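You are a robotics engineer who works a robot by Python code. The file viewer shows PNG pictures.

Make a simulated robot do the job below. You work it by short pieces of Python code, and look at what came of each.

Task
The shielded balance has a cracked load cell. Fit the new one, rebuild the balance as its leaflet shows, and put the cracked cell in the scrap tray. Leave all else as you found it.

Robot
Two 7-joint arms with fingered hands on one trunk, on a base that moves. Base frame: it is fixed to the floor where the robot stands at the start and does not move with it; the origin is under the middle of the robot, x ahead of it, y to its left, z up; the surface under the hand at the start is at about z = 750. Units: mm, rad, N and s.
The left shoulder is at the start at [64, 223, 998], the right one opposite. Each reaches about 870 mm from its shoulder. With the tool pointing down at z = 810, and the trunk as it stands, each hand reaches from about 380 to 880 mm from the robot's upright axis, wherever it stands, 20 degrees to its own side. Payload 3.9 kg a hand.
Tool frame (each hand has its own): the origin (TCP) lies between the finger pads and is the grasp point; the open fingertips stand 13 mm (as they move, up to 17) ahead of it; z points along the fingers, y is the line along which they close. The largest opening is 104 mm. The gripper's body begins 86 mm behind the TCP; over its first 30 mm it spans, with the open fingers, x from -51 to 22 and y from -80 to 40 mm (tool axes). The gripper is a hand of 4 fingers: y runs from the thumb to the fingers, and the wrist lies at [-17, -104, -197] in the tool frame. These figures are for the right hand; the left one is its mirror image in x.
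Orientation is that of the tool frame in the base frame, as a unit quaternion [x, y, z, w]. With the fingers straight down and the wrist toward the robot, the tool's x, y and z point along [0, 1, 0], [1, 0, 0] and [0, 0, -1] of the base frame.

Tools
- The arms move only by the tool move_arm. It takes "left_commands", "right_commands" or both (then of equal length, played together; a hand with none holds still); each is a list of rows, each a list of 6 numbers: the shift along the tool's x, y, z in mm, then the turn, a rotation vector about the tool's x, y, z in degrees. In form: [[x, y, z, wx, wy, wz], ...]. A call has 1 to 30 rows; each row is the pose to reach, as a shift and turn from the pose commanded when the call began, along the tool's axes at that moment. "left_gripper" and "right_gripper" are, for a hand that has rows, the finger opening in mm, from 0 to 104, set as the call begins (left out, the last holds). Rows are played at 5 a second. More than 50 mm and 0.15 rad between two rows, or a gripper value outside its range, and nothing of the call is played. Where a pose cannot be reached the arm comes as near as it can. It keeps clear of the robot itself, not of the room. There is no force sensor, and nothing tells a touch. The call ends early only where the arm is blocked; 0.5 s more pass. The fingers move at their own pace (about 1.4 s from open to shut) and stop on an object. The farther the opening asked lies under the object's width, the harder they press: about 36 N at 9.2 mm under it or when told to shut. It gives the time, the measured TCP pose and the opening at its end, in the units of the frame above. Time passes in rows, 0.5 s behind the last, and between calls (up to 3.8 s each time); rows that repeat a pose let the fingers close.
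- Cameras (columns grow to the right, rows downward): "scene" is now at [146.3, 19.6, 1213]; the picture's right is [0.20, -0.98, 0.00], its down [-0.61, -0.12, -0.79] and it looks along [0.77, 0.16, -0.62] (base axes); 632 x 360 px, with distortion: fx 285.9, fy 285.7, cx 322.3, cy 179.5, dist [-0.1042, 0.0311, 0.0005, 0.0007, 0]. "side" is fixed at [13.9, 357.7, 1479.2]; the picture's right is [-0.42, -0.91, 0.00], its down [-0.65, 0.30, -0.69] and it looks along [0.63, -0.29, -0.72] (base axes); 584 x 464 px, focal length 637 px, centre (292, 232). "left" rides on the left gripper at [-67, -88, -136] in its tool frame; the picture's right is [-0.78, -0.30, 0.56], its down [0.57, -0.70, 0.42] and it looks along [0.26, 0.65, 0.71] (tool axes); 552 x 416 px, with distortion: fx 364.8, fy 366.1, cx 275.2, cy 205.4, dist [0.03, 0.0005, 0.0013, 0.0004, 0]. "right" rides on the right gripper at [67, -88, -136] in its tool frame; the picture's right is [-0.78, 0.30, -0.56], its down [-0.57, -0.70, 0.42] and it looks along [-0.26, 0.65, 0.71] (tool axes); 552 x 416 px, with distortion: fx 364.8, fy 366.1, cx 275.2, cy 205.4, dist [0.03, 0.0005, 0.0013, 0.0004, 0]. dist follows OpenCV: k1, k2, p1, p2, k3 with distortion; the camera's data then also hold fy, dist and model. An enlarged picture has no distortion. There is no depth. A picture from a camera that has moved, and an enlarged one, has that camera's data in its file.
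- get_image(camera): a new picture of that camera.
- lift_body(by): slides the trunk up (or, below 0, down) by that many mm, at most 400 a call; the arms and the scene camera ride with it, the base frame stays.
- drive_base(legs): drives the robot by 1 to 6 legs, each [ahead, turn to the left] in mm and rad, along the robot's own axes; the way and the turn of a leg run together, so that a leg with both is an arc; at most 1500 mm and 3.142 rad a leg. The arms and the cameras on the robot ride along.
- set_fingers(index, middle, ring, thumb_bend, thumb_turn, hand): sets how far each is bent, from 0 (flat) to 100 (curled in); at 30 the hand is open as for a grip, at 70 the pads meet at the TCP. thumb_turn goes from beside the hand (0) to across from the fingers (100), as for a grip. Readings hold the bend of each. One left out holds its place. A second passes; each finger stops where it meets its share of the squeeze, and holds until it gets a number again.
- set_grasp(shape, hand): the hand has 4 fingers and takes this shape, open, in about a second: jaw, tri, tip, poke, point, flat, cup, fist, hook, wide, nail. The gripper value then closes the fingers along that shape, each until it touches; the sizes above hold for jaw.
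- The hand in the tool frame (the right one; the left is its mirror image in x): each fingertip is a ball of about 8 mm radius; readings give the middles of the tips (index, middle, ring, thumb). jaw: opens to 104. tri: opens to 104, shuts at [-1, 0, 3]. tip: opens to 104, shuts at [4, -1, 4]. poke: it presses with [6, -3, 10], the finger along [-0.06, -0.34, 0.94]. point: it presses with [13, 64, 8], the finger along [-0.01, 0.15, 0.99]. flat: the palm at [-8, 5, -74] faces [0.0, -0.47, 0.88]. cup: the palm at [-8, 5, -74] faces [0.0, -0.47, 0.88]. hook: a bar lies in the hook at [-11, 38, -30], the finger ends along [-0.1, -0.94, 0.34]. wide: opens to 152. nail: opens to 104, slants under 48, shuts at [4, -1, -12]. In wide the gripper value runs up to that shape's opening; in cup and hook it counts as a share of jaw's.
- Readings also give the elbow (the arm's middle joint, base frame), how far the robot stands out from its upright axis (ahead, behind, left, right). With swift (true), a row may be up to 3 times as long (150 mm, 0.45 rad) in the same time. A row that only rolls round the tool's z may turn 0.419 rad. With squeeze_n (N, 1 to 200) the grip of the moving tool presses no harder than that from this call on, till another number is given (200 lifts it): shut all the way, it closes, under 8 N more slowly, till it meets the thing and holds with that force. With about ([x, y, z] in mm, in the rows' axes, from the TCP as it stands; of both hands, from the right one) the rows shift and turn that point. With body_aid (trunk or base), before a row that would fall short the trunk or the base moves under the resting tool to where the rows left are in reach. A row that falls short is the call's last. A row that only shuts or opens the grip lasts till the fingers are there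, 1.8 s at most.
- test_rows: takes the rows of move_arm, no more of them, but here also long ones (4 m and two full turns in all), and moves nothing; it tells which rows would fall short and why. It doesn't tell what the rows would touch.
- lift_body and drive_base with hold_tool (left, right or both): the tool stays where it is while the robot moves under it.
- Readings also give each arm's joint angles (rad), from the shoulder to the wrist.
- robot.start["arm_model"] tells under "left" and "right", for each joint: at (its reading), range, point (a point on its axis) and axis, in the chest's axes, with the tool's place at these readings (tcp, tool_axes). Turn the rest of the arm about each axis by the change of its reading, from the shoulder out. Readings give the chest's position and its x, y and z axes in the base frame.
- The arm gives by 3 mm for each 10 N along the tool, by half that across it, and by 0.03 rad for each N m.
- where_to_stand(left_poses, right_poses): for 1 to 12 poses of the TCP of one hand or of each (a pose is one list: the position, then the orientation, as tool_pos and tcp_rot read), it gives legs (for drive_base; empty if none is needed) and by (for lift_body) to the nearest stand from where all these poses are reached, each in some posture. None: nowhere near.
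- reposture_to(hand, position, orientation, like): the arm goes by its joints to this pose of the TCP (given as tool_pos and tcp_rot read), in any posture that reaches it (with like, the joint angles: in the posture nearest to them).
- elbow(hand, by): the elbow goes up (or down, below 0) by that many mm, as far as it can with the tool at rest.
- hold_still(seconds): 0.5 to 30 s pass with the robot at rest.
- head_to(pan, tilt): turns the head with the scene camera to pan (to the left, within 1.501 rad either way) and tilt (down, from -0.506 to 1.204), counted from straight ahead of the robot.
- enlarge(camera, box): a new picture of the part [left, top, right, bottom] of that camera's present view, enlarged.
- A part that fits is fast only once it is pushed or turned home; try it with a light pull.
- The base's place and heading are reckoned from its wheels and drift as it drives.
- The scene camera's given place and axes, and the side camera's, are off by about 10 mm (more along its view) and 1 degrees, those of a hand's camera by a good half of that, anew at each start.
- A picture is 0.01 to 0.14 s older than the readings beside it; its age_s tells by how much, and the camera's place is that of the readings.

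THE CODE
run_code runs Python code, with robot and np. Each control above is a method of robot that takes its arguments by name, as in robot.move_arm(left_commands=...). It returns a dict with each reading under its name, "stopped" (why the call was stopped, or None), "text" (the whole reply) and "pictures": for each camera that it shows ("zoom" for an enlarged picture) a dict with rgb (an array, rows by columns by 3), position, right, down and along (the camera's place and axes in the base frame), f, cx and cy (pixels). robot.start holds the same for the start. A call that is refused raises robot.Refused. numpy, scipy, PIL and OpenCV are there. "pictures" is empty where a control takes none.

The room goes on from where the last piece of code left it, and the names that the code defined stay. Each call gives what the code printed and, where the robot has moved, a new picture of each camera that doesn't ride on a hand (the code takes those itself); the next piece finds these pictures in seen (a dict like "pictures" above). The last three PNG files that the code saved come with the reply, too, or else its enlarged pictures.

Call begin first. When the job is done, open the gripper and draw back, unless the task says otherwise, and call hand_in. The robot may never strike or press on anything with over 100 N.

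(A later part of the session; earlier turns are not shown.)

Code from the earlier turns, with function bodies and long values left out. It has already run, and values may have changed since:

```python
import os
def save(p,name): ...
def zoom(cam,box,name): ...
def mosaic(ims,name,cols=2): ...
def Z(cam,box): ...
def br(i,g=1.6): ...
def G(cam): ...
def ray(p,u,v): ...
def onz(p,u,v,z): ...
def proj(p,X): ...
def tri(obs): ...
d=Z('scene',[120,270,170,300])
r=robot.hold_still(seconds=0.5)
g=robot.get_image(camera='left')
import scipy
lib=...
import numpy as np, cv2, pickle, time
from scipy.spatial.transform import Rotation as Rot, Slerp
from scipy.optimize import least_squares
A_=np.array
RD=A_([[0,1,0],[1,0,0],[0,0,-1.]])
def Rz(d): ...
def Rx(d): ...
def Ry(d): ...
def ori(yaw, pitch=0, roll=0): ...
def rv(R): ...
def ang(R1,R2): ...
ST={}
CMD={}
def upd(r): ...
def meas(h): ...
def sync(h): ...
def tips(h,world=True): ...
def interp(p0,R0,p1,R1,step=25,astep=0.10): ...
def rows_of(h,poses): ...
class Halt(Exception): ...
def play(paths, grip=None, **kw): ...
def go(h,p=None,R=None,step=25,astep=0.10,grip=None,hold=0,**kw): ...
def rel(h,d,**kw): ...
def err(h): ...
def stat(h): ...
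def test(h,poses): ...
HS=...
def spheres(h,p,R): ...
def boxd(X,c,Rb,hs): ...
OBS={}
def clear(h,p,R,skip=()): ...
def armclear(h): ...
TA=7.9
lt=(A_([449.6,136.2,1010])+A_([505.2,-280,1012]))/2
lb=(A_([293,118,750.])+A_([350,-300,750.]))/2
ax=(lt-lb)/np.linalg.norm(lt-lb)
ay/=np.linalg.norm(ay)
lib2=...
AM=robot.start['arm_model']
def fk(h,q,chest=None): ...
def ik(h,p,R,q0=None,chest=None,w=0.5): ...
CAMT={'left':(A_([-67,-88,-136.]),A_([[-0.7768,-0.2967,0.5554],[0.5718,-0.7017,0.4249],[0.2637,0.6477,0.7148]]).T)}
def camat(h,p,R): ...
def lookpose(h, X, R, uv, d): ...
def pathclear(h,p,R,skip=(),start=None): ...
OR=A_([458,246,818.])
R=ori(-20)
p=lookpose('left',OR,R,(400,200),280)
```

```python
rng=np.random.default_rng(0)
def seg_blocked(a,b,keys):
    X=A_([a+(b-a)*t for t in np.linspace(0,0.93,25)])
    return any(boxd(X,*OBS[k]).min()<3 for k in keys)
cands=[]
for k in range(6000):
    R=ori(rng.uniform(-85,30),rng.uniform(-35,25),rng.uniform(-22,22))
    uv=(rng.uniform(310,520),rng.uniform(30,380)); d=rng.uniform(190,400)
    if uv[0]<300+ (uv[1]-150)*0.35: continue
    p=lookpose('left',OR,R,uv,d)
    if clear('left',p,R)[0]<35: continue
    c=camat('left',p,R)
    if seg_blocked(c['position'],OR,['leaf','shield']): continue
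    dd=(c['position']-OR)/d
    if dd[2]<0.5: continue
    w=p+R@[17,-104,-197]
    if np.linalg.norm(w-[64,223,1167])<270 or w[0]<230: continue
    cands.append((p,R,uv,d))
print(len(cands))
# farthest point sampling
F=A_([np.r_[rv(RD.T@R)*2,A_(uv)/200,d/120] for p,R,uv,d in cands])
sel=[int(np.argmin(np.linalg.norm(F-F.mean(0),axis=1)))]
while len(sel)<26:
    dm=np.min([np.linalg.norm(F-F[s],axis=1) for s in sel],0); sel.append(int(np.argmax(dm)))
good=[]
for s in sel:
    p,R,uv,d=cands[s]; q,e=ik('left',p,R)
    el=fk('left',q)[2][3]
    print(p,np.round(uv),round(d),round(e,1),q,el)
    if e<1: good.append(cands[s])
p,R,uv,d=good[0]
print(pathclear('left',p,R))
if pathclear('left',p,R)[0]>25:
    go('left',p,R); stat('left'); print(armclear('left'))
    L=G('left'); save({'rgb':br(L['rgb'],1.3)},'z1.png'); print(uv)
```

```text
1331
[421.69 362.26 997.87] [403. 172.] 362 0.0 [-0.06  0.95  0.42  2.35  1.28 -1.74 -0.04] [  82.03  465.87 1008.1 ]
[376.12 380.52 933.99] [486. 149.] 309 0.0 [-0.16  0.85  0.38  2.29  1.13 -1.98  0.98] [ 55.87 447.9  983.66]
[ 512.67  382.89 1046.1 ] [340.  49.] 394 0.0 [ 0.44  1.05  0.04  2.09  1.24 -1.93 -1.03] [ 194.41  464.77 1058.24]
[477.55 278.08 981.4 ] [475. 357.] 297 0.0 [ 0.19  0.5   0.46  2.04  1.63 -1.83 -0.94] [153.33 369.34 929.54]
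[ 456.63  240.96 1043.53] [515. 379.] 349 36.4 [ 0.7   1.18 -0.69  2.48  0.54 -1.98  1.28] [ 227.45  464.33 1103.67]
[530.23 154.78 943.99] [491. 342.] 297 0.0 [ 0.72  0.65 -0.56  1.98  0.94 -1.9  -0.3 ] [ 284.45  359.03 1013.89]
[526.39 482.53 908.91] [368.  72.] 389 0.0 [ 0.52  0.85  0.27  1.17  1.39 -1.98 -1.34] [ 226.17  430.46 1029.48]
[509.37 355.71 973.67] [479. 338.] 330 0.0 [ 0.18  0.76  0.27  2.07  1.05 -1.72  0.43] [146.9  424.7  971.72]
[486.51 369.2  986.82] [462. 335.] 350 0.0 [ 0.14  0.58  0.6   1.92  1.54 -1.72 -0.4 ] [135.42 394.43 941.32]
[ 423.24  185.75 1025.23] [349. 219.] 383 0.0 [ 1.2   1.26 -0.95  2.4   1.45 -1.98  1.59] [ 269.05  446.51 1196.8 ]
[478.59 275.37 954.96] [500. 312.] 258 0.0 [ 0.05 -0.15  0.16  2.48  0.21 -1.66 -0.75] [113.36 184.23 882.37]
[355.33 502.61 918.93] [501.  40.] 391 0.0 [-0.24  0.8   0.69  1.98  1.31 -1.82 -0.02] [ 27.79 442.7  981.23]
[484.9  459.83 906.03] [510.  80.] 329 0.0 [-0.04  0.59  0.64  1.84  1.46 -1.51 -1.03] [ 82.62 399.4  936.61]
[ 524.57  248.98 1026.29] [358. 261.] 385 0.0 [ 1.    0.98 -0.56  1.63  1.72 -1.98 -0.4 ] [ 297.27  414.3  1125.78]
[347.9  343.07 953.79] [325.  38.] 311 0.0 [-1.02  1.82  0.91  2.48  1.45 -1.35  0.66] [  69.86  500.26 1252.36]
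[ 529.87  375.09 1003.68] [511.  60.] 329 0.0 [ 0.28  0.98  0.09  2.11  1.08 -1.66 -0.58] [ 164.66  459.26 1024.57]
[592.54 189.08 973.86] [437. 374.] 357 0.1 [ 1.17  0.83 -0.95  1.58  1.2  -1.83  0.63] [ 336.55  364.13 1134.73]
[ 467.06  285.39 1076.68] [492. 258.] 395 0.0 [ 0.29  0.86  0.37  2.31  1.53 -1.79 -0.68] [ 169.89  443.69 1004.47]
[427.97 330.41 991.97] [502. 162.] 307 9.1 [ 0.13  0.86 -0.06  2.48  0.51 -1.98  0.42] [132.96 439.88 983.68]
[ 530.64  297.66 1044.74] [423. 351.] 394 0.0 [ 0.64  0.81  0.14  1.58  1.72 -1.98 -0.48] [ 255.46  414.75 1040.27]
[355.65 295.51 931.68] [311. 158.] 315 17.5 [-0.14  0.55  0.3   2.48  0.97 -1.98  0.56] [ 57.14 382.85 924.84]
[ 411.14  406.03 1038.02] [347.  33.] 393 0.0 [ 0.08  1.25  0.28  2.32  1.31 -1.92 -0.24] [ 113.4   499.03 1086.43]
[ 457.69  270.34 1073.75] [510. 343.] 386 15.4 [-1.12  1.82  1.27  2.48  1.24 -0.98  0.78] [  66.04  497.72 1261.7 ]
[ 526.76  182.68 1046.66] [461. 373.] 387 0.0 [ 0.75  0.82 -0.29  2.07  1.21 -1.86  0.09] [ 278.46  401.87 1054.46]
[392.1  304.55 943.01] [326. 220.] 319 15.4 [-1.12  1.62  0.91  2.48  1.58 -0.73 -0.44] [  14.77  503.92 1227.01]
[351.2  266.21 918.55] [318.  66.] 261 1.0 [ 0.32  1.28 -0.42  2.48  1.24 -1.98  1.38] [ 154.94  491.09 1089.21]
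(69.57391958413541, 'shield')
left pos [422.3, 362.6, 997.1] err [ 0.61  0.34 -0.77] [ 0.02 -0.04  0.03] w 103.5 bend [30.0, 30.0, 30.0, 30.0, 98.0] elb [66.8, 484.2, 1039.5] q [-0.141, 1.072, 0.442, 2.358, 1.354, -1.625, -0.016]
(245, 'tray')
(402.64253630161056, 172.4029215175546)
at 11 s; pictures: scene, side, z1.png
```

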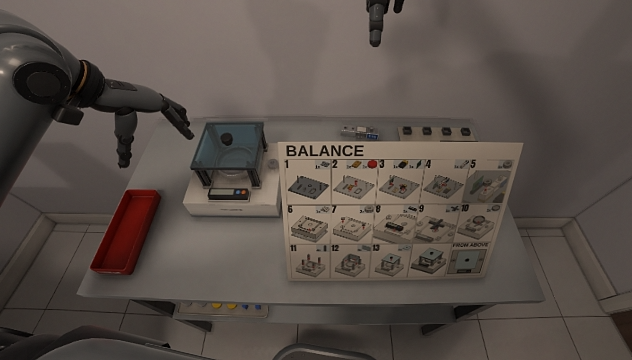

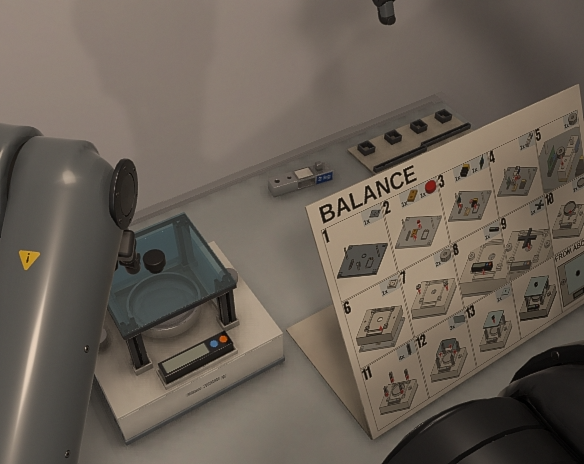

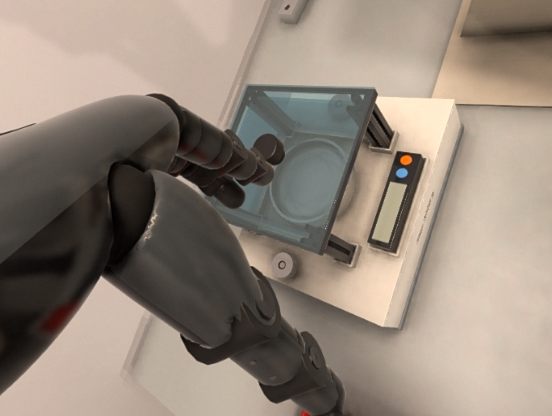

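```python
lib3=r'''
SIZE={'left':(552,416),'right':(552,416),'scene':(632,360),'side':(584,464)}
def ZB(cam,uv,w):
    W,H=SIZE[cam]; h=w*H/W
    l=min(max(uv[0]-w/2,0),W-w); t=min(max(uv[1]-h/2,0),H-h)
    p=robot.enlarge(camera=cam,box=[int(round(l)),int(round(t)),int(round(l+w)),int(round(t+h))])['pictures']['zoom']; p['cam']=cam
    return p
def G(cam):
    p=robot.get_image(camera=cam)['pictures'][cam]; p['cam']=cam; return p
def blob(p,kind,near=None):
    im=cv2.GaussianBlur(np.asarray(p['rgb']).astype(np.float32),(0,0),1.0); r,g,b=im[...,0],im[...,1],im[...,2]
    s=(r-b) if kind=='o' else (b-r)
    if kind=='o': m=(r>60)&(b<0.35*r)&(g>0.25*r)&(g<0.65*r)
    else: m=(b>60)&(b>1.35*r)&(b>1.15*g)
    n,lab,st,cen=cv2.connectedComponentsWithStats(m.astype(np.uint8))
    c=[i for i in range(1,n) if st[i,4]>25]
    if not c: return None
    i=max(c,key=lambda i:st[i,4]) if near is None else min(c,key=lambda i:np.linalg.norm(cen[i]-near))
    x,y,w,h,_=st[i]
    if x<2 or y<2 or x+w>im.shape[1]-2 or y+h>im.shape[0]-2: return None
    mm=cv2.dilate((lab==i).astype(np.uint8),np.ones((7,7)))>0
    v=np.median(s[lab==i]); wgt=np.clip((s/v-0.35)/0.3,0,1)*mm
    yy,xx=np.mgrid[:im.shape[0],:im.shape[1]]
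    return A_([(wgt*xx).sum(),(wgt*yy).sum()])/wgt.sum()
'''
open('lib3.py','w').write(lib3); exec(lib3)
CAL=[]
def capture(h):
    upd(robot.hold_still(seconds=0.6))
    raw=G(h); uv=proj(raw,OR+[0,6,0]); d=np.linalg.norm(raw['position']-OR)
    z=ZB(h,uv,max(92,92*280/d)); wide=ZB(h,proj(raw,[500,280,815]),min(500,300*330/d))
    o=blob(z,'o'); b=blob(z,'b',o)
    CAL.append(dict(h=h,raw=raw,z=z,wide=wide,o=o,b=b,tool=meas(h),cmd=CMD[h],q=ST[h+'_joint angles']))
    print(len(CAL),err(h),o,b,None if o is None else proj(z,OR)-o)
capture('left')
home=good[0][:2]
todo=list(good[1:])
while todo:
    todo.sort(key=lambda c:np.linalg.norm(c[0]-CMD['left'][0])+200*ang(c[1],CMD['left'][1]))
    p,R,uv,d=todo.pop(0)
    if pathclear('left',p,R)[0]<28:
        if pathclear('left',*home)[0]>28 and pathclear('left',p,R,start=home)[0]>28 and 'every row' in test('left',[home,(p,R)]): go('left',*home)
        else: print('skip path'); continue
    if 'every row' not in test('left',[(p,R)]): print('skip reach'); continue
    go('left',p,R); capture('left')
mosaic([c['z']['rgb'][::2,::2] for c in CAL],'m1.png',5)
```

```text
1 (array([-0.89, -0.06,  0.83]), array([ 0.02, -0.29, -0.14])) [314.03 109.98] [288.83 187.04] [-17.83  63.06]
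2 (array([-1.24,  0.67, -0.42]), array([-0.01,  0.18,  0.19])) [294.11 104.17] [300.59 188.12] [-14.54  63.5 ]
3 (array([ 0.53,  0.81, -1.98]), array([-0.12,  0.06,  0.11])) None [363.29 132.23] None
4 (array([-0.27,  1.81,  0.3 ]), array([ 0.05,  0.1 , -0.04])) [241.59  85.52] [299.65 130.6 ] [10.59 97.92]
5 (array([0.04, 1.21, 0.92]), array([ 0.01,  0.09, -0.09])) [234.47  80.14] [286.06 149.18] [22.64 93.38]
6 (array([ 1.05, -0.18,  0.8 ]), array([0.19, 0.12, 0.06])) None [289.63  69.5 ] None
7 (array([ 0.36, -0.26, -0.64]), array([-0.23, -0.03,  0.14])) [339.2   66.14] [369.31 146.08] [-68.4  103.33]
8 (array([ 0.33,  0.32, -0.39]), array([ 0.09, -0.14,  0.07])) None None None
9 (array([-1.26,  0.72,  0.34]), array([-0.08,  0.  , -0.07])) [337.12 149.02] [342.99 245.5 ] [-55.28  16.46]
10 (array([-0.23,  1.42,  1.71]), array([-0.21, -0.12, -0.06])) [344.15 137.69] [403.74 248.29] [-86.35  20.17]
11 (array([-2.04,  0.22,  0.44]), array([ 0.13,  0.22, -0.04])) [367.97 267.97] [315.54 334.93] [-59.7  -82.73]
12 (array([0.96, 0.65, 0.37]), array([0.03, 0.13, 0.01])) [266.66 228.16] [209.5  260.48] [ 39.46 -30.43]
13 (array([-1.3 ,  1.19,  0.25]), array([-0.24,  0.13,  0.11])) [281.87 225.57] [195.67 286.82] [ 37.57 -39.1 ]
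14 (array([-1.2 ,  2.73, -0.29]), array([-0.04,  0.21, -0.14])) [312.75 137.67] [262.68 236.09] [-7.68 26.41]
15 (array([-0.32, -0.62, -2.09]), array([-0.12,  0.11, -0.13])) [374.57 218.68] [260.89 235.55] [-44.54 -10.86]
16 (array([ 0.67, -2.21,  0.77]), array([ 0.04, -0.13,  0.17])) [396.14  99.22] [328.14 151.31] [-83.51  86.3 ]
17 (array([-0.27,  1.49,  1.03]), array([0.04, 0.18, 0.04])) [387.41 172.5 ] [305.41 221.12] [-69.41  15.83]
18 (array([-2.21,  1.1 , -0.12]), array([-0.17, -0.13,  0.08])) [335.07  57.45] [316.75 130.34] [-41.05 118.64]
19 (array([ 2.1 ,  2.37, -0.53]), array([ 0.  , -0.01, -0.25])) None [292.5   55.48] None
20 (array([ 1.11,  1.37, -2.01]), array([-0.  ,  0.19, -0.05])) [269.96  49.34] [298.54  83.51] [ -3.72 138.29]
skip path
at 61 s; pictures: scene, side, m1.png
```

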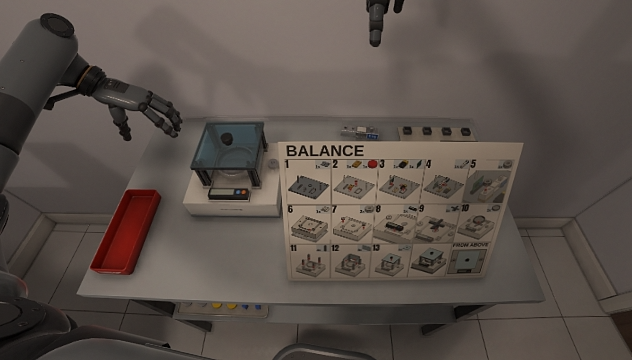

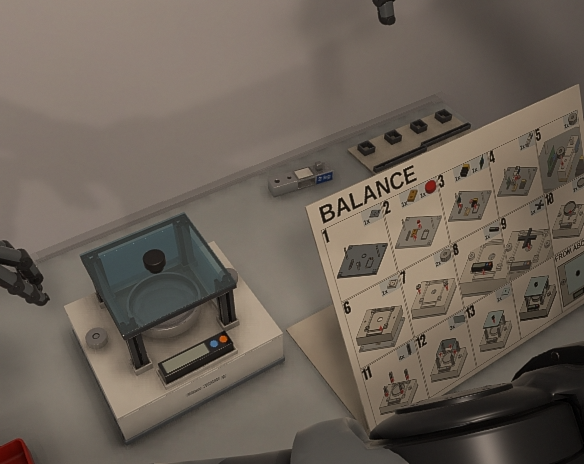

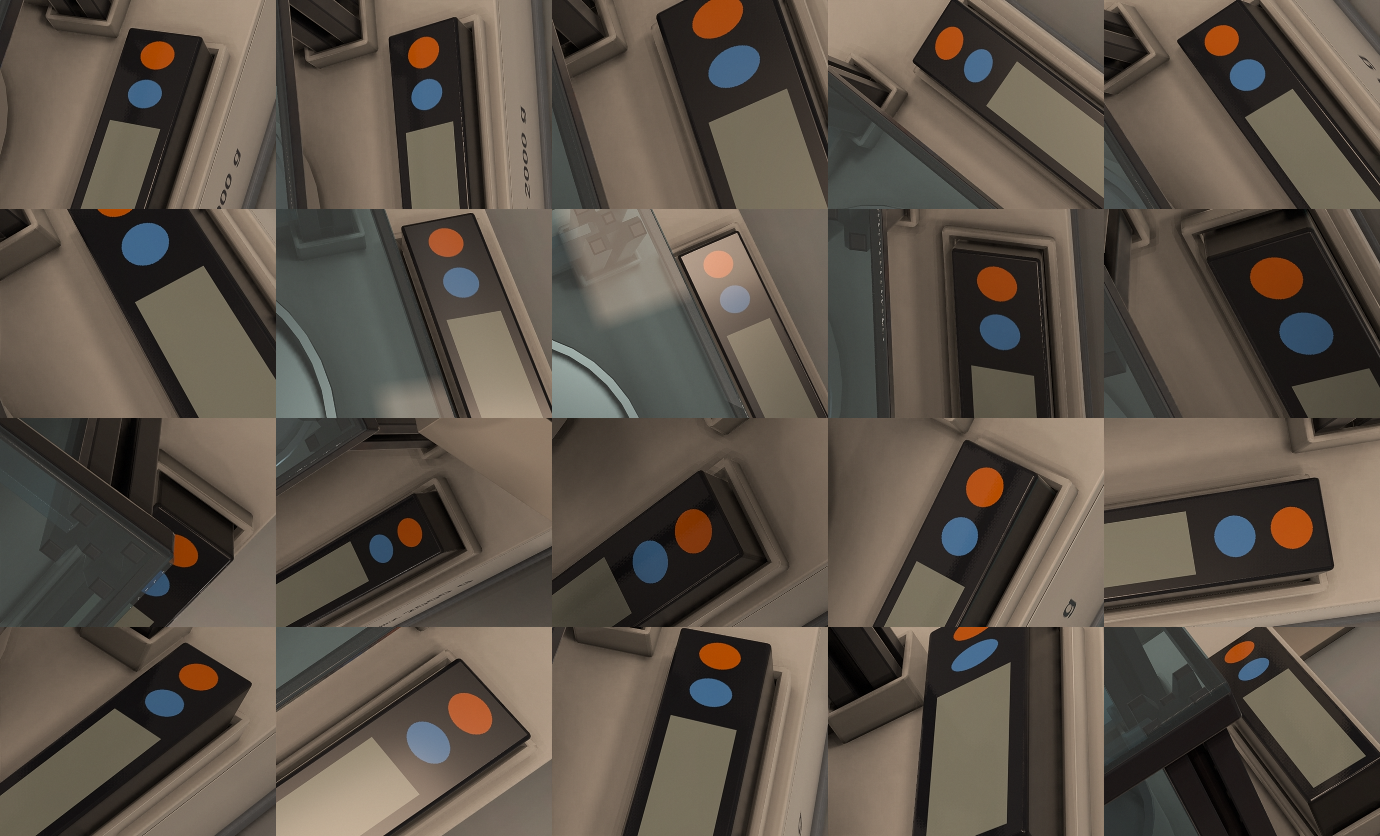

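```python
def corr(p,dl):
    q=dict(p); Rw=np.stack([p['right'],p['down'],p['along']],1).astype(float)
    u,s,vt=np.linalg.svd(Rw); Rw=u@vt
    q['position']=A_(p['position'])+Rw@dl[:3]; Rn=Rw@Rot.from_rotvec(dl[3:6]/1000).as_matrix()
    q['right'],q['down'],q['along']=Rn.T
    return q
use=[c for i,c in enumerate(CAL) if i not in(7,10)]
def withcmd(c,a=1.0):
    q=dict(c['z']); 
    pm,Rm=c['tool']; pc,Rc=c['cmd']
    k=camat('left',pc,Rc)
    for n in('position','right','down','along'): q[n]=a*A_(k[n])+(1-a)*A_(q[n])
    return q
for a in(0,0.25,0.5,1):
    def f(x):
        res=[]
        for c in use:
            q=corr(withcmd(c,a),x[:6])
            for k,X in(('o',x[6:9]),('b',x[9:12])):
                if c[k] is not None:
                    d=(X-q['position'])@q['along']; res+=list((proj(q,X)-c[k])*d/q['f'])
        return A_(res)
    s=least_squares(f,np.r_[np.zeros(6),OR,OR+[0,12,0]])
    print(a,s.x,np.sqrt(np.mean(s.fun**2)))
    if a==0: print(s.fun.reshape(-1,2).T); x0=s.x; print(np.sqrt(np.diag(np.linalg.inv(s.jac.T@s.jac)))*np.sqrt(np.mean(s.fun**2)))
for c in CAL[:6]:
    k=camat('left',*c['tool']); print(k['position']-c['z']['position'])
```

```text
0 [ -1.23   4.65  -5.    -1.13   3.67   4.61 448.02 245.43 836.48 446.37 257.56 836.55] 0.7130210998612887
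[[ 0.2   0.15 -0.46 -0.53  0.46  0.04 -0.08  1.35  1.17 -0.66 -1.99 -2.14 -0.28 -0.38  0.18  0.04  0.3   0.36  0.28  0.28 -0.63 -0.67 -0.29 -0.23
  -0.58 -0.58  0.56  0.36  1.35  1.22  0.98  0.18  0.03]
 [ 0.01 -0.09  0.65  0.58  1.22  0.91  0.94  0.3   0.31 -0.12 -0.46 -0.54 -0.14 -0.28 -0.3  -0.39 -0.13 -0.23 -0.56 -0.64  0.32  0.22  0.18  0.12
  -0.01 -0.1   0.73  1.7  -0.62 -0.7  -0.41 -1.25 -1.25]]
[0.99 1.01 0.48 2.68 2.95 1.55 0.25 0.28 0.47 0.24 0.27 0.42]
0.25 [ -1.3    6.14  -4.93   2.11   4.43   2.91 448.03 245.07 836.17 446.34 257.21 836.19] 0.5915283695375384
0.5 [ -1.38   7.65  -4.84   5.39   5.18   1.19 448.05 244.7  835.87 446.31 256.87 835.83] 0.5979979627865797
1 [ -1.51  10.71  -4.64  12.03   6.71  -2.31 448.07 243.97 835.26 446.24 256.18 835.1 ] 0.93195295703279
[ 0.53 -1.3  -1.75]
[ 1.35 -0.65 -2.06]
[ 1.26  0.96 -1.39]
[ 0.47 -0.1  -1.11]
[ 0.73 -1.08 -1.57]
[ 0.58 -1.08  0.22]
at 61 s; pictures: none, as the robot has not moved
```

```python
def campose(c,src):
    if src=='cam': k=c['z']
    elif src=='tool': k=camat('left',*c['tool'])
    elif src=='cmd': k=camat('left',*c['cmd'])
    elif src=='fk': k=camat('left',*fk('left',c['q'])[:2])
    return A_(k['position']),np.stack([k['right'],k['down'],k['along']],1)
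def mix(c,wp,wr):
    q=dict(c['z']); P=0; Rm=0
    for s_,w in wp.items(): P=P+w*campose(c,s_)[0]
    for s_,w in wr.items(): Rm=Rm+w*campose(c,s_)[1]
    q['position']=P; q['right'],q['down'],q['along']=Rm.T; return q
def fit(wp,wr):
    qs=[mix(c,wp,wr) for c in use]
    def f(x):
        res=[]
        for c,q0 in zip(use,qs):
            q=corr(q0,x[:6])
            for k,X in(('o',x[6:9]),('b',x[9:12])):
                if c[k] is not None:
                    d=(X-q['position'])@q['along']; res+=list((proj(q,X)-c[k])*d/q['f'])
        return A_(res)
    s=least_squares(f,x0); print(wp,wr,s.x[:9],round(np.sqrt(np.mean(s.fun**2)),3))
for a_ in('cam','tool','cmd','fk'):
    for b_ in('cam','tool','cmd','fk'): fit({a_:1},{b_:1})
for n in('tool','cmd','fk'):
    dp=A_([campose(c,'cam')[1].T@(campose(c,n)[0]-campose(c,'cam')[0]) for c in CAL]); dr=A_([1000*rv(campose(c,'cam')[1].T@campose(c,n)[1]) for c in CAL])
    print(n,dp.mean(0),dp.std(0),dr.mean(0),dr.std(0))
print(A_([campose(c,'tool')[0]-campose(c,'cam')[0] for c in CAL]).T)
print(A_([campose(c,'cmd')[0]-campose(c,'cam')[0] for c in CAL]).T)
```

```text
{'cam': 1} {'cam': 1} [ -1.23   4.65  -5.    -1.13   3.67   4.61 448.02 245.43 836.48] 0.713
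{'cam': 1} {'tool': 1} [ -0.52   6.58  -5.5    3.43   0.02   2.36 447.68 245.35 837.1 ] 0.636
{'cam': 1} {'cmd': 1} [  0.5    6.81  -4.93   5.25  -2.73   3.35 447.98 245.49 837.03] 0.877
{'cam': 1} {'fk': 1} [ -0.86   7.01  -5.07   5.88   1.38   3.42 447.81 245.44 836.79] 0.721
{'tool': 1} {'cam': 1} [ -1.25   4.64  -6.38  -2.15   2.42   3.47 448.68 244.73 835.53] 0.581
{'tool': 1} {'tool': 1} [ -0.52   6.59  -6.89   2.45  -1.29   1.2  448.34 244.65 836.16] 0.495
{'tool': 1} {'cmd': 1} [  0.46   6.8   -6.3    4.22  -3.94   2.2  448.64 244.79 836.09] 0.832
{'tool': 1} {'fk': 1} [ -0.88   7.03  -6.46   4.91   0.13   2.25 448.47 244.74 835.85] 0.61
{'cmd': 1} {'cam': 1} [ -3.26   8.51  -4.74   5.56  13.1   -1.   448.11 243.91 834.72] 0.962
{'cmd': 1} {'tool': 1} [ -2.54  10.41  -5.22  10.02   9.44  -3.23 447.78 243.83 835.34] 1.17
{'cmd': 1} {'cmd': 1} [ -1.51  10.71  -4.64  12.03   6.71  -2.31 448.07 243.97 835.26] 0.932
{'cmd': 1} {'fk': 1} [ -2.85  10.85  -4.79  12.5   10.69  -2.19 447.9  243.92 835.02] 0.953
{'fk': 1} {'cam': 1} [ -2.92   6.07  -4.54   1.22   9.6    4.99 448.02 244.7  833.07] 0.584
{'fk': 1} {'tool': 1} [ -2.2    8.02  -5.03   5.81   5.94   2.71 447.68 244.62 833.69] 0.735
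{'fk': 1} {'cmd': 1} [ -1.18   8.24  -4.45   7.63   3.16   3.75 447.98 244.77 833.6 ] 0.707
{'fk': 1} {'fk': 1} [ -2.54   8.46  -4.59   8.29   7.28   3.75 447.8  244.71 833.37] 0.638
tool [ 0.17 -0.55  1.38] [0.96 0.75 0.77] [ 0.49  1.78 -0.64] [1.69 1.09 1.36]
cmd [ 0.2  -1.42  1.45] [1.34 1.16 1.3 ] [ 0.35  1.22 -0.64] [1.72 2.   1.71]
fk [ 1.79 -0.35  2.95] [1.31 1.22 1.38] [-0.14  1.6  -0.72] [1.65 1.14 0.98]
[[ 0.53  1.35  1.26  0.47  0.73  0.58  3.06  1.23  0.8   0.77  0.8   1.86  1.23 -0.21  0.91  0.49  0.62 -0.28  0.57 -0.02]
 [-1.3  -0.65  0.96 -0.1  -1.08 -1.08 -0.9  -1.13 -1.41 -1.05 -0.5  -0.71 -1.15  1.29 -0.94 -1.47 -0.13 -1.24  0.1  -2.06]
 [-1.75 -2.06 -1.39 -1.11 -1.57  0.22 -0.43 -1.11 -1.01 -2.57 -0.02 -1.55 -1.25 -0.82 -2.11 -2.09  0.14  0.02  0.03 -1.79]]
[[ 2.22  1.92  0.56  0.51  0.42 -0.51  2.99  1.32  2.07  1.34  2.36  0.6   2.04  0.7   0.98  0.18  0.38  2.27 -1.68 -1.62]
 [-1.41 -1.08  0.12 -1.86 -2.46 -0.52 -1.06 -1.15 -2.45 -3.1  -0.41 -1.31 -2.98 -1.6  -0.63  0.98 -1.47 -2.5  -2.92 -3.5 ]
 [-2.11 -1.92  0.41 -1.6  -2.71 -1.18  0.59 -0.68 -1.38 -4.16 -0.31 -1.87 -1.84 -0.68 -0.04 -2.75 -1.06  0.61  0.59 -0.04]]
at 61 s; pictures: none, as the robot has not moved
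```

```python
fit({'tool':.5,'cam':.5},{'tool':.5,'cam':.5})
fit({'tool':.7,'cam':.3},{'tool':.5,'cam':.5})
fit({'tool':.5,'cam':.25,'fk':.25},{'tool':.4,'cam':.3,'fk':.3})
fit({'tool':.4,'cam':.3,'fk':.3},{'tool':.34,'cam':.33,'fk':.33})
fit({'tool':.4,'cam':.2,'fk':.2,'cmd':.2},{'tool':.3,'cam':.3,'fk':.2,'cmd':.2})
mosaic([br(CAL[i]['wide']['rgb'],1.3) for i in (0,3,6,8)],'m1.png',2)
mosaic([br(CAL[i]['wide']['rgb'],1.3) for i in (11,13,14,16)],'m2.png',2)
```

```text
{'tool': 0.5, 'cam': 0.5} {'tool': 0.5, 'cam': 0.5} [ -0.88   5.6   -5.95   0.62   1.2    2.92 448.18 245.04 836.32] 0.434
{'tool': 0.7, 'cam': 0.3} {'tool': 0.5, 'cam': 0.5} [ -0.88   5.61  -6.22   0.43   0.95   2.69 448.32 244.9  836.13] 0.421
{'tool': 0.5, 'cam': 0.25, 'fk': 0.25} {'tool': 0.4, 'cam': 0.3, 'fk': 0.3} [ -1.25   6.5   -5.8    2.91   2.33   2.86 448.15 244.87 835.49] 0.367
{'tool': 0.4, 'cam': 0.3, 'fk': 0.3} {'tool': 0.34, 'cam': 0.33, 'fk': 0.33} [ -1.36   6.52  -5.61   3.06   2.9    3.1  448.1  244.91 835.39] 0.369
{'tool': 0.4, 'cam': 0.2, 'fk': 0.2, 'cmd': 0.2} {'tool': 0.3, 'cam': 0.3, 'fk': 0.2, 'cmd': 0.2} [ -1.34   7.2   -5.56   4.33   3.38   1.94 448.15 244.69 835.42] 0.387
at 61 s; pictures: m1.png, m2.png
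```

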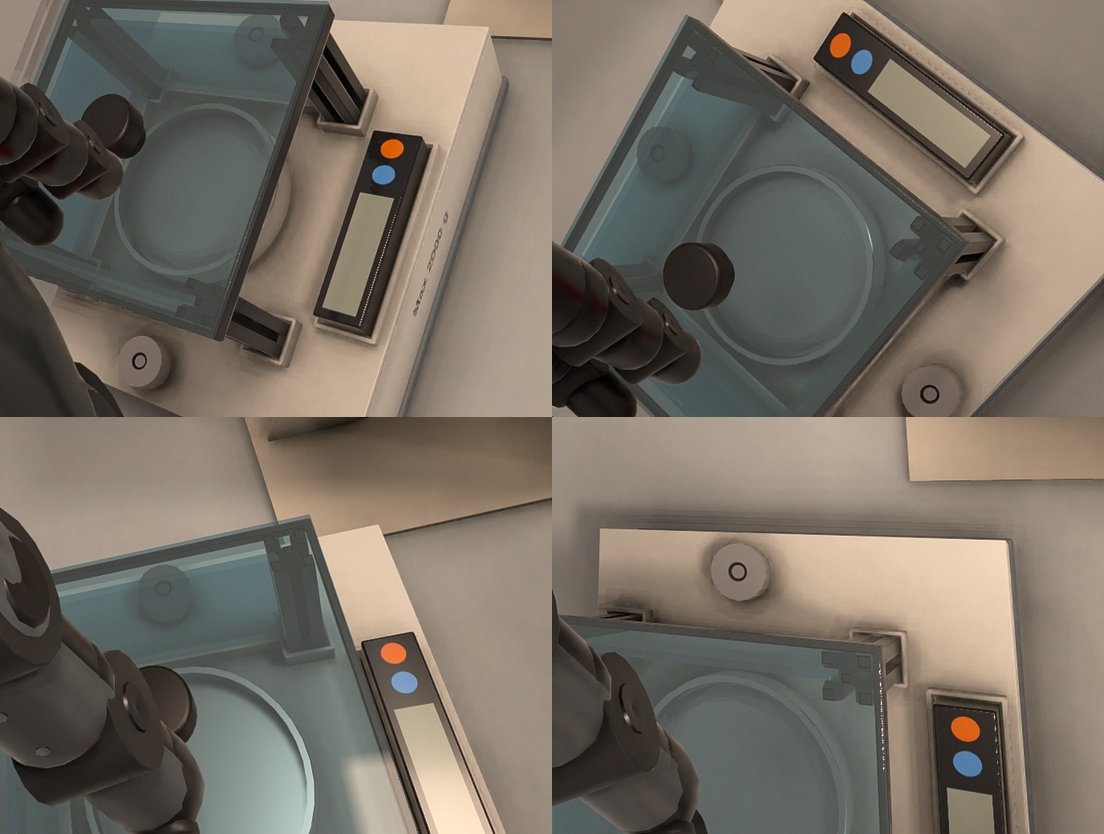

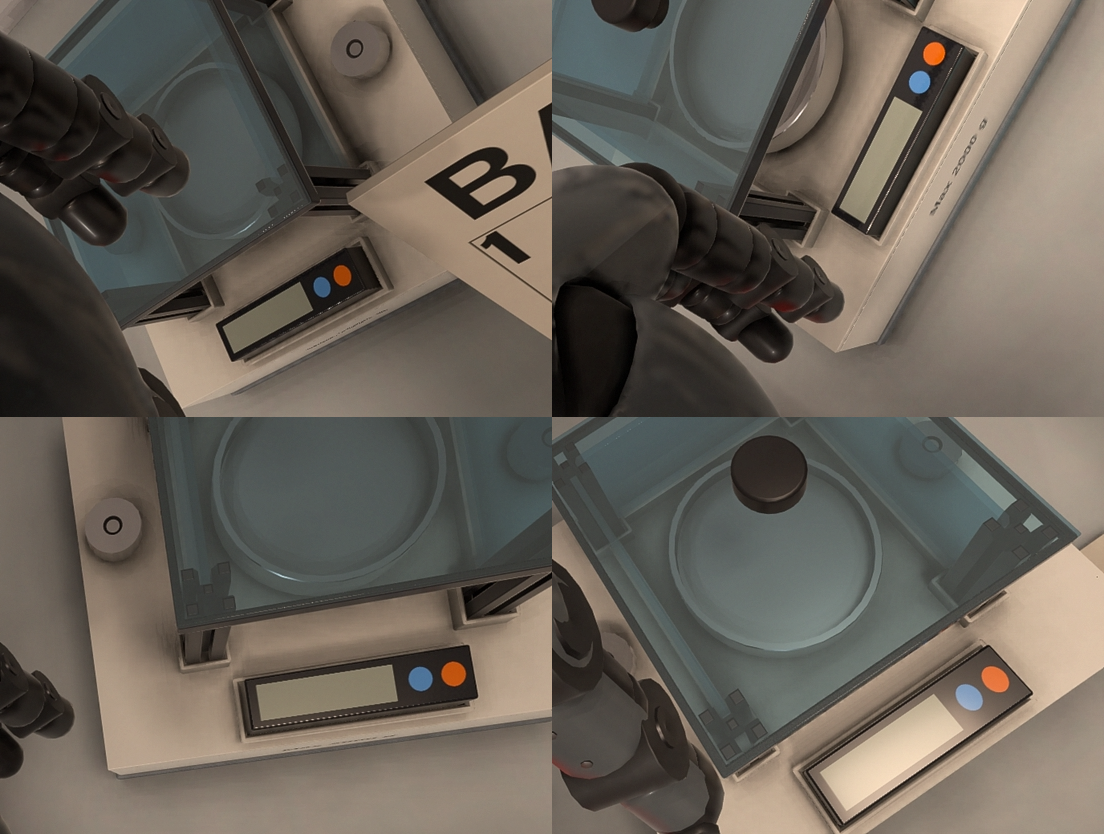

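```python
sd=Z('side',[55,205,295,445]); sd['cam']='side'
sc=Z('scene',[170,112,300,222]); sc['cam']='scene'
sd2=ZB('side',(400,170),330); sc2=ZB('scene',(400,150),280)
save({'rgb':cv2.resize(br(sd['rgb']),None,fx=2,fy=2,interpolation=cv2.INTER_CUBIC)},'z1.png')
save({'rgb':cv2.resize(br(sc['rgb']),None,fx=2,fy=2,interpolation=cv2.INTER_CUBIC)},'z2.png')
print(blob(sd,'o'),blob(sd,'b',blob(sd,'o')),blob(sc,'o'))
```

```text
[384.99 258.71] [367.02 267.74] [348.91 259.06]
at 61 s; pictures: z1.png, z2.png
```

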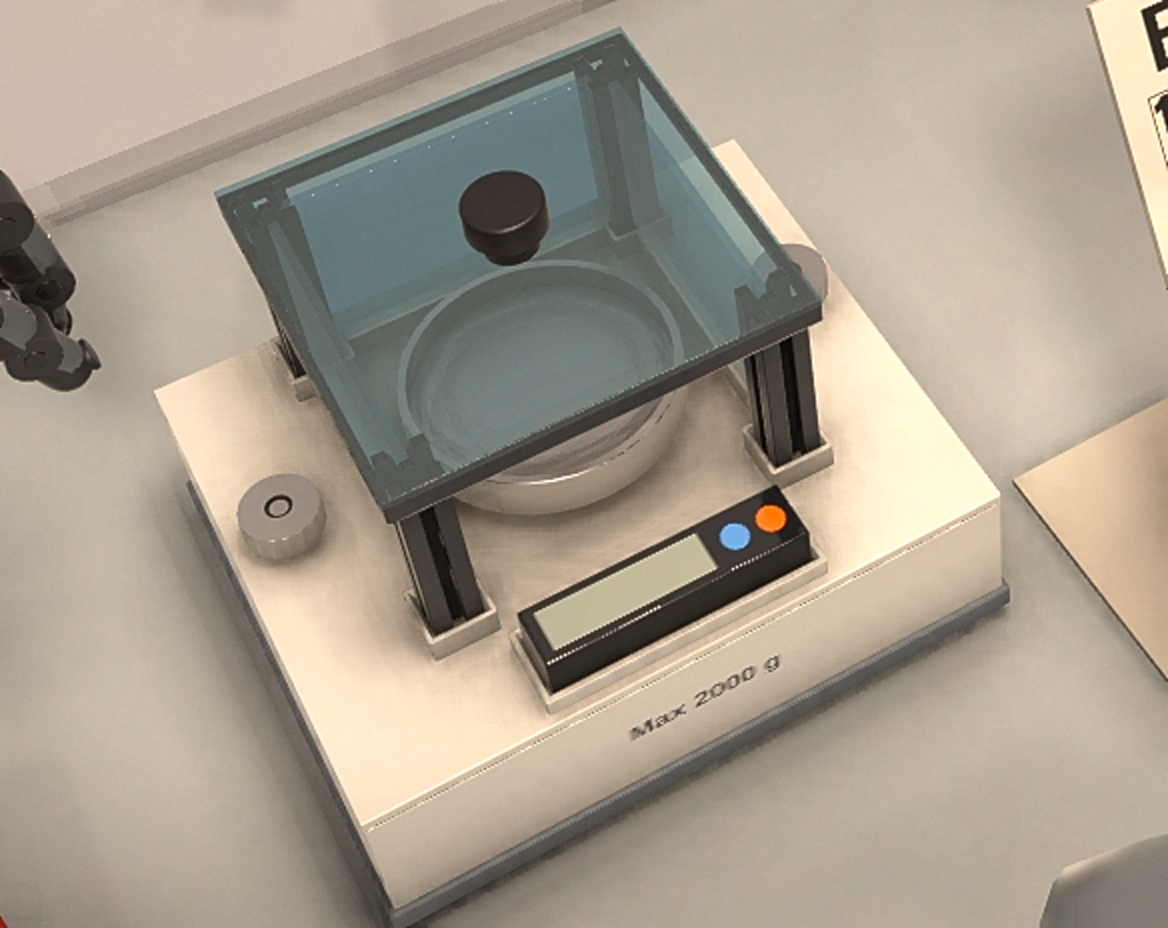

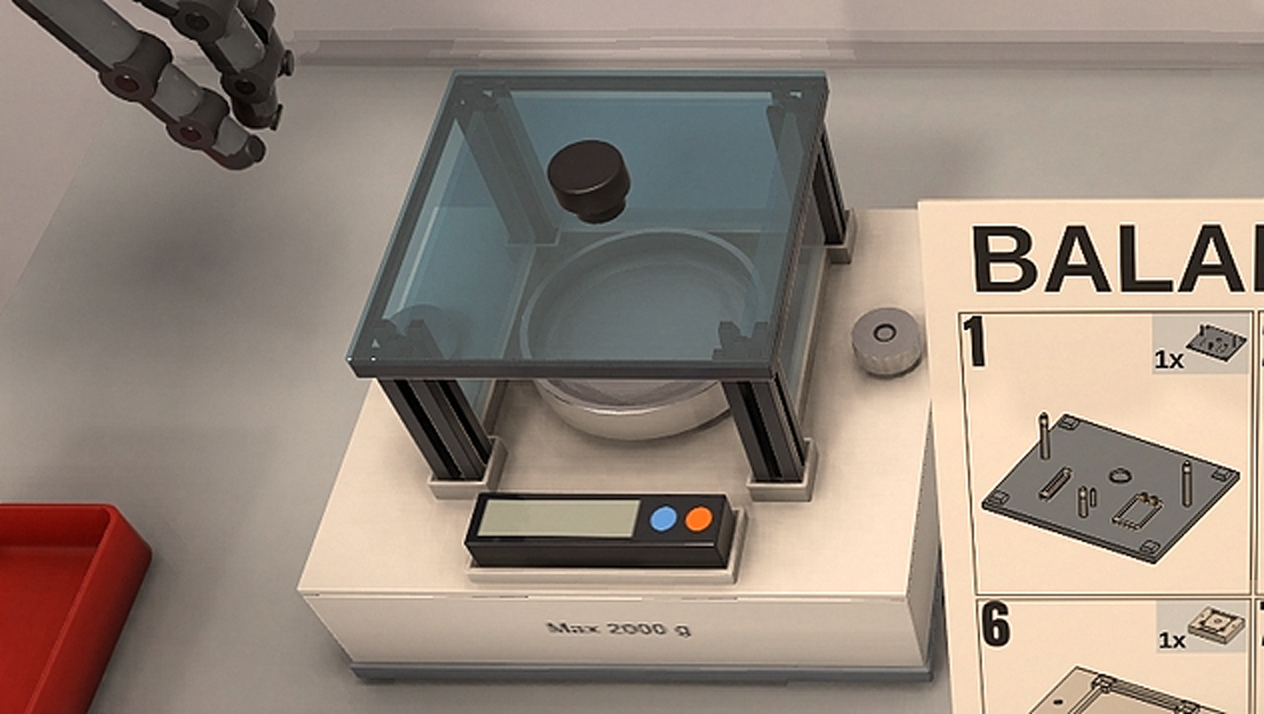

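```python
def ortho(M):
    u,s,vt=np.linalg.svd(M); return u@vt
def mixed(p,h,tool,q,chest=None):
    k1=camat(h,*tool); k2=camat(h,*fk(h,q,chest)[:2]); o=dict(p)
    o['position']=0.62*k1['position']+0.38*A_(p['position'])
    M=ortho(sum(np.stack([k['right'],k['down'],k['along']],1) for k in(k1,k2,p)))
    o['right'],o['down'],o['along']=M.T; return o
V={}; obs=[]
for i,c in enumerate(CAL):
    V[('z',i)]=(mixed(c['z'],'left',c['tool'],c['q']),'left',i); V[('w',i)]=(mixed(c['wide'],'left',c['tool'],c['q']),'left',i)
    if i not in(7,10):
        for k in'ob':
            if c[k] is not None: obs.append((('z',i),k,*c[k],1.0))
W={0:dict(nL=(139,361),nR=(257,35),cFR=(488,27)),3:dict(nL=(377,394),nR=(105,153),lFR=(134,15)),6:dict(nR=(164,170),cFR=(378,108),lFR=(310,99)),
8:dict(nR=(185,154),cBR=(47,111),cFR=(456,123),lb=(358,64)),11:dict(nR=(354,48),lt=(349,198)),13:dict(cFL=(284,351)),14:dict(nL=(112,108),cFL=(107,353),lFL=(177,211)),16:dict(nR=(380,27))}
for i,dd in W.items():
    for k,uv in dd.items(): obs.append((('w',i),k,*uv,1.2))
V['sd']=(sd,'side',None); V['sc']=(sc,'scene',None)
for k,uv in dict(cFL=(362,825),cFR=(999,494),cBR=(733,141),cBL=(155,391),nL=(280,506),lFL=(385,504),lFR=(821,301),lBR=(620,28),lBL=(216,192),bFRb=(1010,602),bFRt=(1008,586),bFLt=(391,912),lb=(1015,481),kn=(504,202),s1=(432,642),s2=(497,611),s3=(777,472),s4=(831,446),lt=(1087,7)).items():
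    if k!='cBL': obs.append(('sd',k,uv[0]/2-.25,uv[1]/2-.25,1.0))
for k,uv in dict(cFL=(298,589),cFR=(906,596),nR=(885,332),lFL=(346,357),lFR=(771,361),lBR=(827,72),lBL=(454,70),bFRt=(932,667),bFRb=(929,679),bFLt=(349,660),kn=(588,166),s1=(428,482),s2=(489,483),s3=(747,483),s4=(808,484),lt=(918,201)).items():
    obs.append(('sc',k,uv[0]/2-.25,uv[1]/2-.25,1.0))
for n,p in(('sd',sd),('sc',sc)):
    o=blob(p,'o'); obs.append((n,'o',*o,0.4)); obs.append((n,'b',*blob(p,'b',o),0.4))
names=sorted({o[1] for o in obs}); nv=len(CAL)
P0=A_([tri([(V[o[0]][0],o[2],o[3]) for o in obs if o[1]==n])[0] for n in names])
def unpack(x): return dict(left=x[:6],side=x[6:12],scene=x[12:18]),x[18:18+6*nv].reshape(-1,6),dict(zip(names,x[18+6*nv:].reshape(-1,3)))
def f(x):
    D,E,P=unpack(x); C={}
    res=[]
    for o in obs:
        if o[0] not in C:
            p,cam,i=V[o[0]]; C[o[0]]=corr(p,D[cam]+(E[i] if i is not None else 0))
        res+=list((proj(C[o[0]],P[o[1]])-o[2:4])/o[4])
    return np.r_[res,(E/[.4,.4,.4,.8,.8,.8]).ravel(),D['left']/[5,5,5,8,8,8],D['side']/[10,10,15,17,17,17],D['scene']/[10,10,15,17,17,17]]
s=least_squares(f,np.r_[x0[:6],np.zeros(12+6*nv),P0.ravel()],loss='soft_l1',f_scale=2,max_nfev=30)
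DL,E,PT=unpack(s.x); print(DL); print(E.std(0))
for k,v in PT.items(): print(k,v)
for o,e in zip(obs,s.fun[:2*len(obs)].reshape(-1,2)):
    if np.linalg.norm(e)>1.5: print(o[:2],e)
print('cBL',onz(corr(sd,DL['side']),155/2-.25,391/2-.25,PT['cFL'][2]))
```

```text
{'left': array([-1.39,  6.31, -5.8 ,  2.83,  2.87,  2.93]), 'side': array([ 10.91,   7.67,  10.26,  11.43, -12.35,  -5.78]), 'scene': array([-1.91, -0.09, -1.04,  9.68, -7.56,  1.76])}
[0.21 0.23 0.15 0.29 0.31 0.14]
b [446.48 257.15 836.18]
bFLt [409.74 386.66 764.77]
bFRb [438.62 170.01 756.66]
bFRt [441.94 169.13 760.83]
cBR [626.5  197.69 813.76]
cFL [410.51 385.06 815.52]
cFR [440.71 171.29 815.43]
kn [532.65 292.61 917.89]
lBL [590.34 371.72 900.01]
lBR [612.33 234.07 897.44]
lFL [452.88 351.96 899.81]
lFR [473.3  214.38 897.7 ]
lb [486.35 147.56 751.8 ]
lt [ 445.49  140.77 1013.93]
nL [519.12 382.44 831.04]
nR [545.07 204.27 829.89]
o [448.2  244.97 836.15]
s1 [454.48 351.3  826.52]
s2 [458.71 330.52 824.23]
s3 [469.98 235.85 828.09]
s4 [475.83 215.68 823.46]
(('z', 16), 'o') [ 0.61 -2.53]
(('z', 16), 'b') [-0.78  6.04]
(('w', 8), 'cFR') [-1.65  0.34]
('sc', 'lFR') [-1.21  0.98]
cBL [594.95 411.41 815.52]
at 61 s; pictures: none, as the robot has not moved
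```

```python
BO=A_([532.2,293.2,0]); BA=8.1
def B(u,v,z): return BO+Rz(BA)@[u,v,z]
def toB(X): return (A_(X,float)-BO)@Rz(BA)
for k in('nL','nR','cFL','cFR','cBR','lFL','lFR','lBR','lBL','s1','s2','o','bFRt','bFLt','lb','lt'): print(k,toB(PT[k]))
OBS['bal']=(B(-13.5,0,783),Rz(BA),A_([96,110,33.]))
OBS['shield']=(B(0,0,857),Rz(BA),A_([70,70,42.]))
OBS['knob']=(B(0,0,908),Rz(BA),A_([13,13,10.]))
p=A_([560,0,1160.]); R=ori(90)
print(pathclear('right',p,R),test('right',[(p,R)]),ik('right',p,R))
go('right',p,R); stat('right'); print(armclear('right'))
upd(robot.head_to(pan=0.0,tilt=0.5))
ims=[];TIPS={}
for sh in('tip','tri','nail','jaw'):
    upd(robot.set_grasp(shape=sh,hand='right'))
    for w in(70,45,24,10):
        go('right',grip=w,hold=5)
        TIPS[(sh,w)]=A_(ST['right_fingertips']); print(sh,w,ST['right_width'],ST['right_fingertips'],ST['right_bend'])
        if w in(45,24):
            s_=G('scene'); ims.append(br(ZB('scene',proj(s_,p+[0,-20,55]),240)['rgb'],1.8))
mosaic(ims[:4],'m1.png'); mosaic(ims[4:],'m2.png')
```

```text
nL [ -0.37  90.19 831.04]
nR [  0.21 -89.86 829.89]
cFL [-107.53  108.09  815.52]
cFR [-107.75 -107.8   815.43]
cBR [  79.9  -107.84  813.76]
lFL [-70.25  69.35 899.81]
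lFR [-69.41 -69.73 897.7 ]
lBR [ 71.   -69.83 897.44]
lBL [ 68.62  69.54 900.01]
s1 [-68.76  68.47 826.52]
s2 [-67.49  47.3  824.23]
o [-89.95 -35.91 836.15]
bFRt [-106.84 -110.11  760.83]
bFLt [-108.07  109.79  764.77]
lb [ -65.92 -137.73  751.8 ]
lt [-107.32 -138.7  1013.93]
(115.77510066656464, 'wall') right hand would fall short: row 1 (row 1: joint 7 at its end (1 is at the shoulder); short by 24.0 mm and 0.803 rad; another posture of the arm reaches the last pose; with body_aid the robot looks for a place from which the rows are in reach)
right fingertips at the last pose, as now bent (base frame): [[547.0, 58.0, 1157.0], [570.0, 59.0, 1156.0], [594.0, 59.0, 1160.0], [559.0, -61.0, 1159.0]] (array([ 1.61,  1.04, -1.07,  1.79, -1.57,  1.09, -2.97]), np.float64(140.88905225518914))
right pos [582.4, 1.3, 1154.1] err [22.4  1.3 -5.9] [ -0.    -0.12 -46.16] w 103.6 bend [30.0, 30.0, 30.0, 30.0, 98.0] elb [343.6, -352.2, 1228.1] q [1.503, 0.895, -0.923, 1.452, -1.581, 1.3, -3.012]
(210, 'leaf')
tip 70 69.3 [[11.3, 41.8, 3.9], [-11.8, -3.2, -45.9], [-30.0, -7.4, -54.0], [-0.3, -43.5, 2.5]] [44.0, 93.0, 95.0, 43.0, 99.0]
tip 45 43.8 [[8.9, 28.8, 5.2], [-11.8, -3.2, -45.9], [-30.0, -7.4, -54.0], [-0.2, -31.6, 3.2]] [53.0, 93.0, 95.0, 52.0, 100.0]
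tip 24 22.1 [[7.8, 18.9, 3.9], [-11.8, -3.2, -45.9], [-30.0, -7.4, -54.0], [0.2, -19.6, 2.9]] [61.0, 93.0, 95.0, 62.0, 100.0]
tip 10 10.6 [[7.6, 12.3, 3.8], [-11.8, -3.2, -45.9], [-30.0, -7.4, -54.0], [0.5, -14.3, 3.3]] [67.0, 93.0, 95.0, 66.0, 100.0]
tri 70 70.1 [[11.4, 43.2, 4.2], [-11.1, 43.4, 3.5], [-30.0, -7.4, -54.0], [-0.1, -43.8, 3.2]] [43.0, 43.0, 95.0, 43.0, 99.0]
tri 45 43.4 [[10.4, 29.7, 3.8], [-11.5, 29.4, 3.7], [-30.0, -7.4, -54.0], [-0.6, -32.1, 2.8]] [53.0, 53.0, 95.0, 53.0, 100.0]
tri 24 23.7 [[8.7, 19.8, 3.8], [-11.5, 19.2, 4.3], [-30.0, -7.4, -54.0], [0.6, -21.1, 3.4]] [61.0, 61.0, 95.0, 62.0, 100.0]
tri 10 8.1 [[7.7, 12.7, 4.0], [-11.2, 12.8, 4.0], [-30.0, -7.4, -54.0], [-0.3, -14.6, 3.2]] [66.0, 66.0, 95.0, 66.0, 100.0]
nail 70 70.4 [[10.0, 41.0, 3.2], [-11.4, -2.5, -46.3], [-30.0, -7.4, -54.0], [0.9, -44.4, 1.9]] [44.0, 93.0, 95.0, 44.0, 99.0]
nail 45 45.4 [[9.8, 28.6, -12.1], [-11.4, -2.5, -46.3], [-30.0, -7.4, -54.0], [0.1, -31.1, -13.5]] [63.0, 93.0, 95.0, 40.0, 100.0]
nail 24 24.1 [[8.8, 18.0, -12.1], [-11.4, -2.5, -46.3], [-30.0, -7.4, -54.0], [-0.5, -21.1, -12.2]] [72.0, 93.0, 95.0, 50.0, 100.0]
nail 10 9.7 [[8.4, 11.1, -12.2], [-11.4, -2.5, -46.3], [-30.0, -7.4, -54.0], [1.0, -12.8, -13.2]] [74.0, 93.0, 95.0, 50.0, 100.0]
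jaw 70 68.9 [[10.8, 42.0, 3.8], [-11.1, 43.0, 3.7], [-33.4, 43.4, 0.3], [0.2, -42.8, 3.0]] [44.0, 43.0, 43.0, 44.0, 99.0]
jaw 45 45.0 [[9.7, 29.7, 4.0], [-10.7, 29.8, 3.4], [-31.9, 31.0, 1.6], [0.2, -31.3, 3.5]] [53.0, 53.0, 52.0, 52.0, 100.0]
jaw 24 24.3 [[8.9, 18.4, 3.9], [-11.2, 20.7, 3.7], [-31.3, 19.8, 1.3], [-0.3, -20.8, 3.1]] [61.0, 61.0, 61.0, 61.0, 100.0]
jaw 10 10.2 [[7.8, 13.5, 5.0], [-10.9, 12.9, 3.3], [-30.9, 12.6, 1.4], [0.3, -14.0, 3.0]] [66.0, 66.0, 66.0, 66.0, 100.0]
at 101 s; pictures: scene, side, m1.png, m2.png
```

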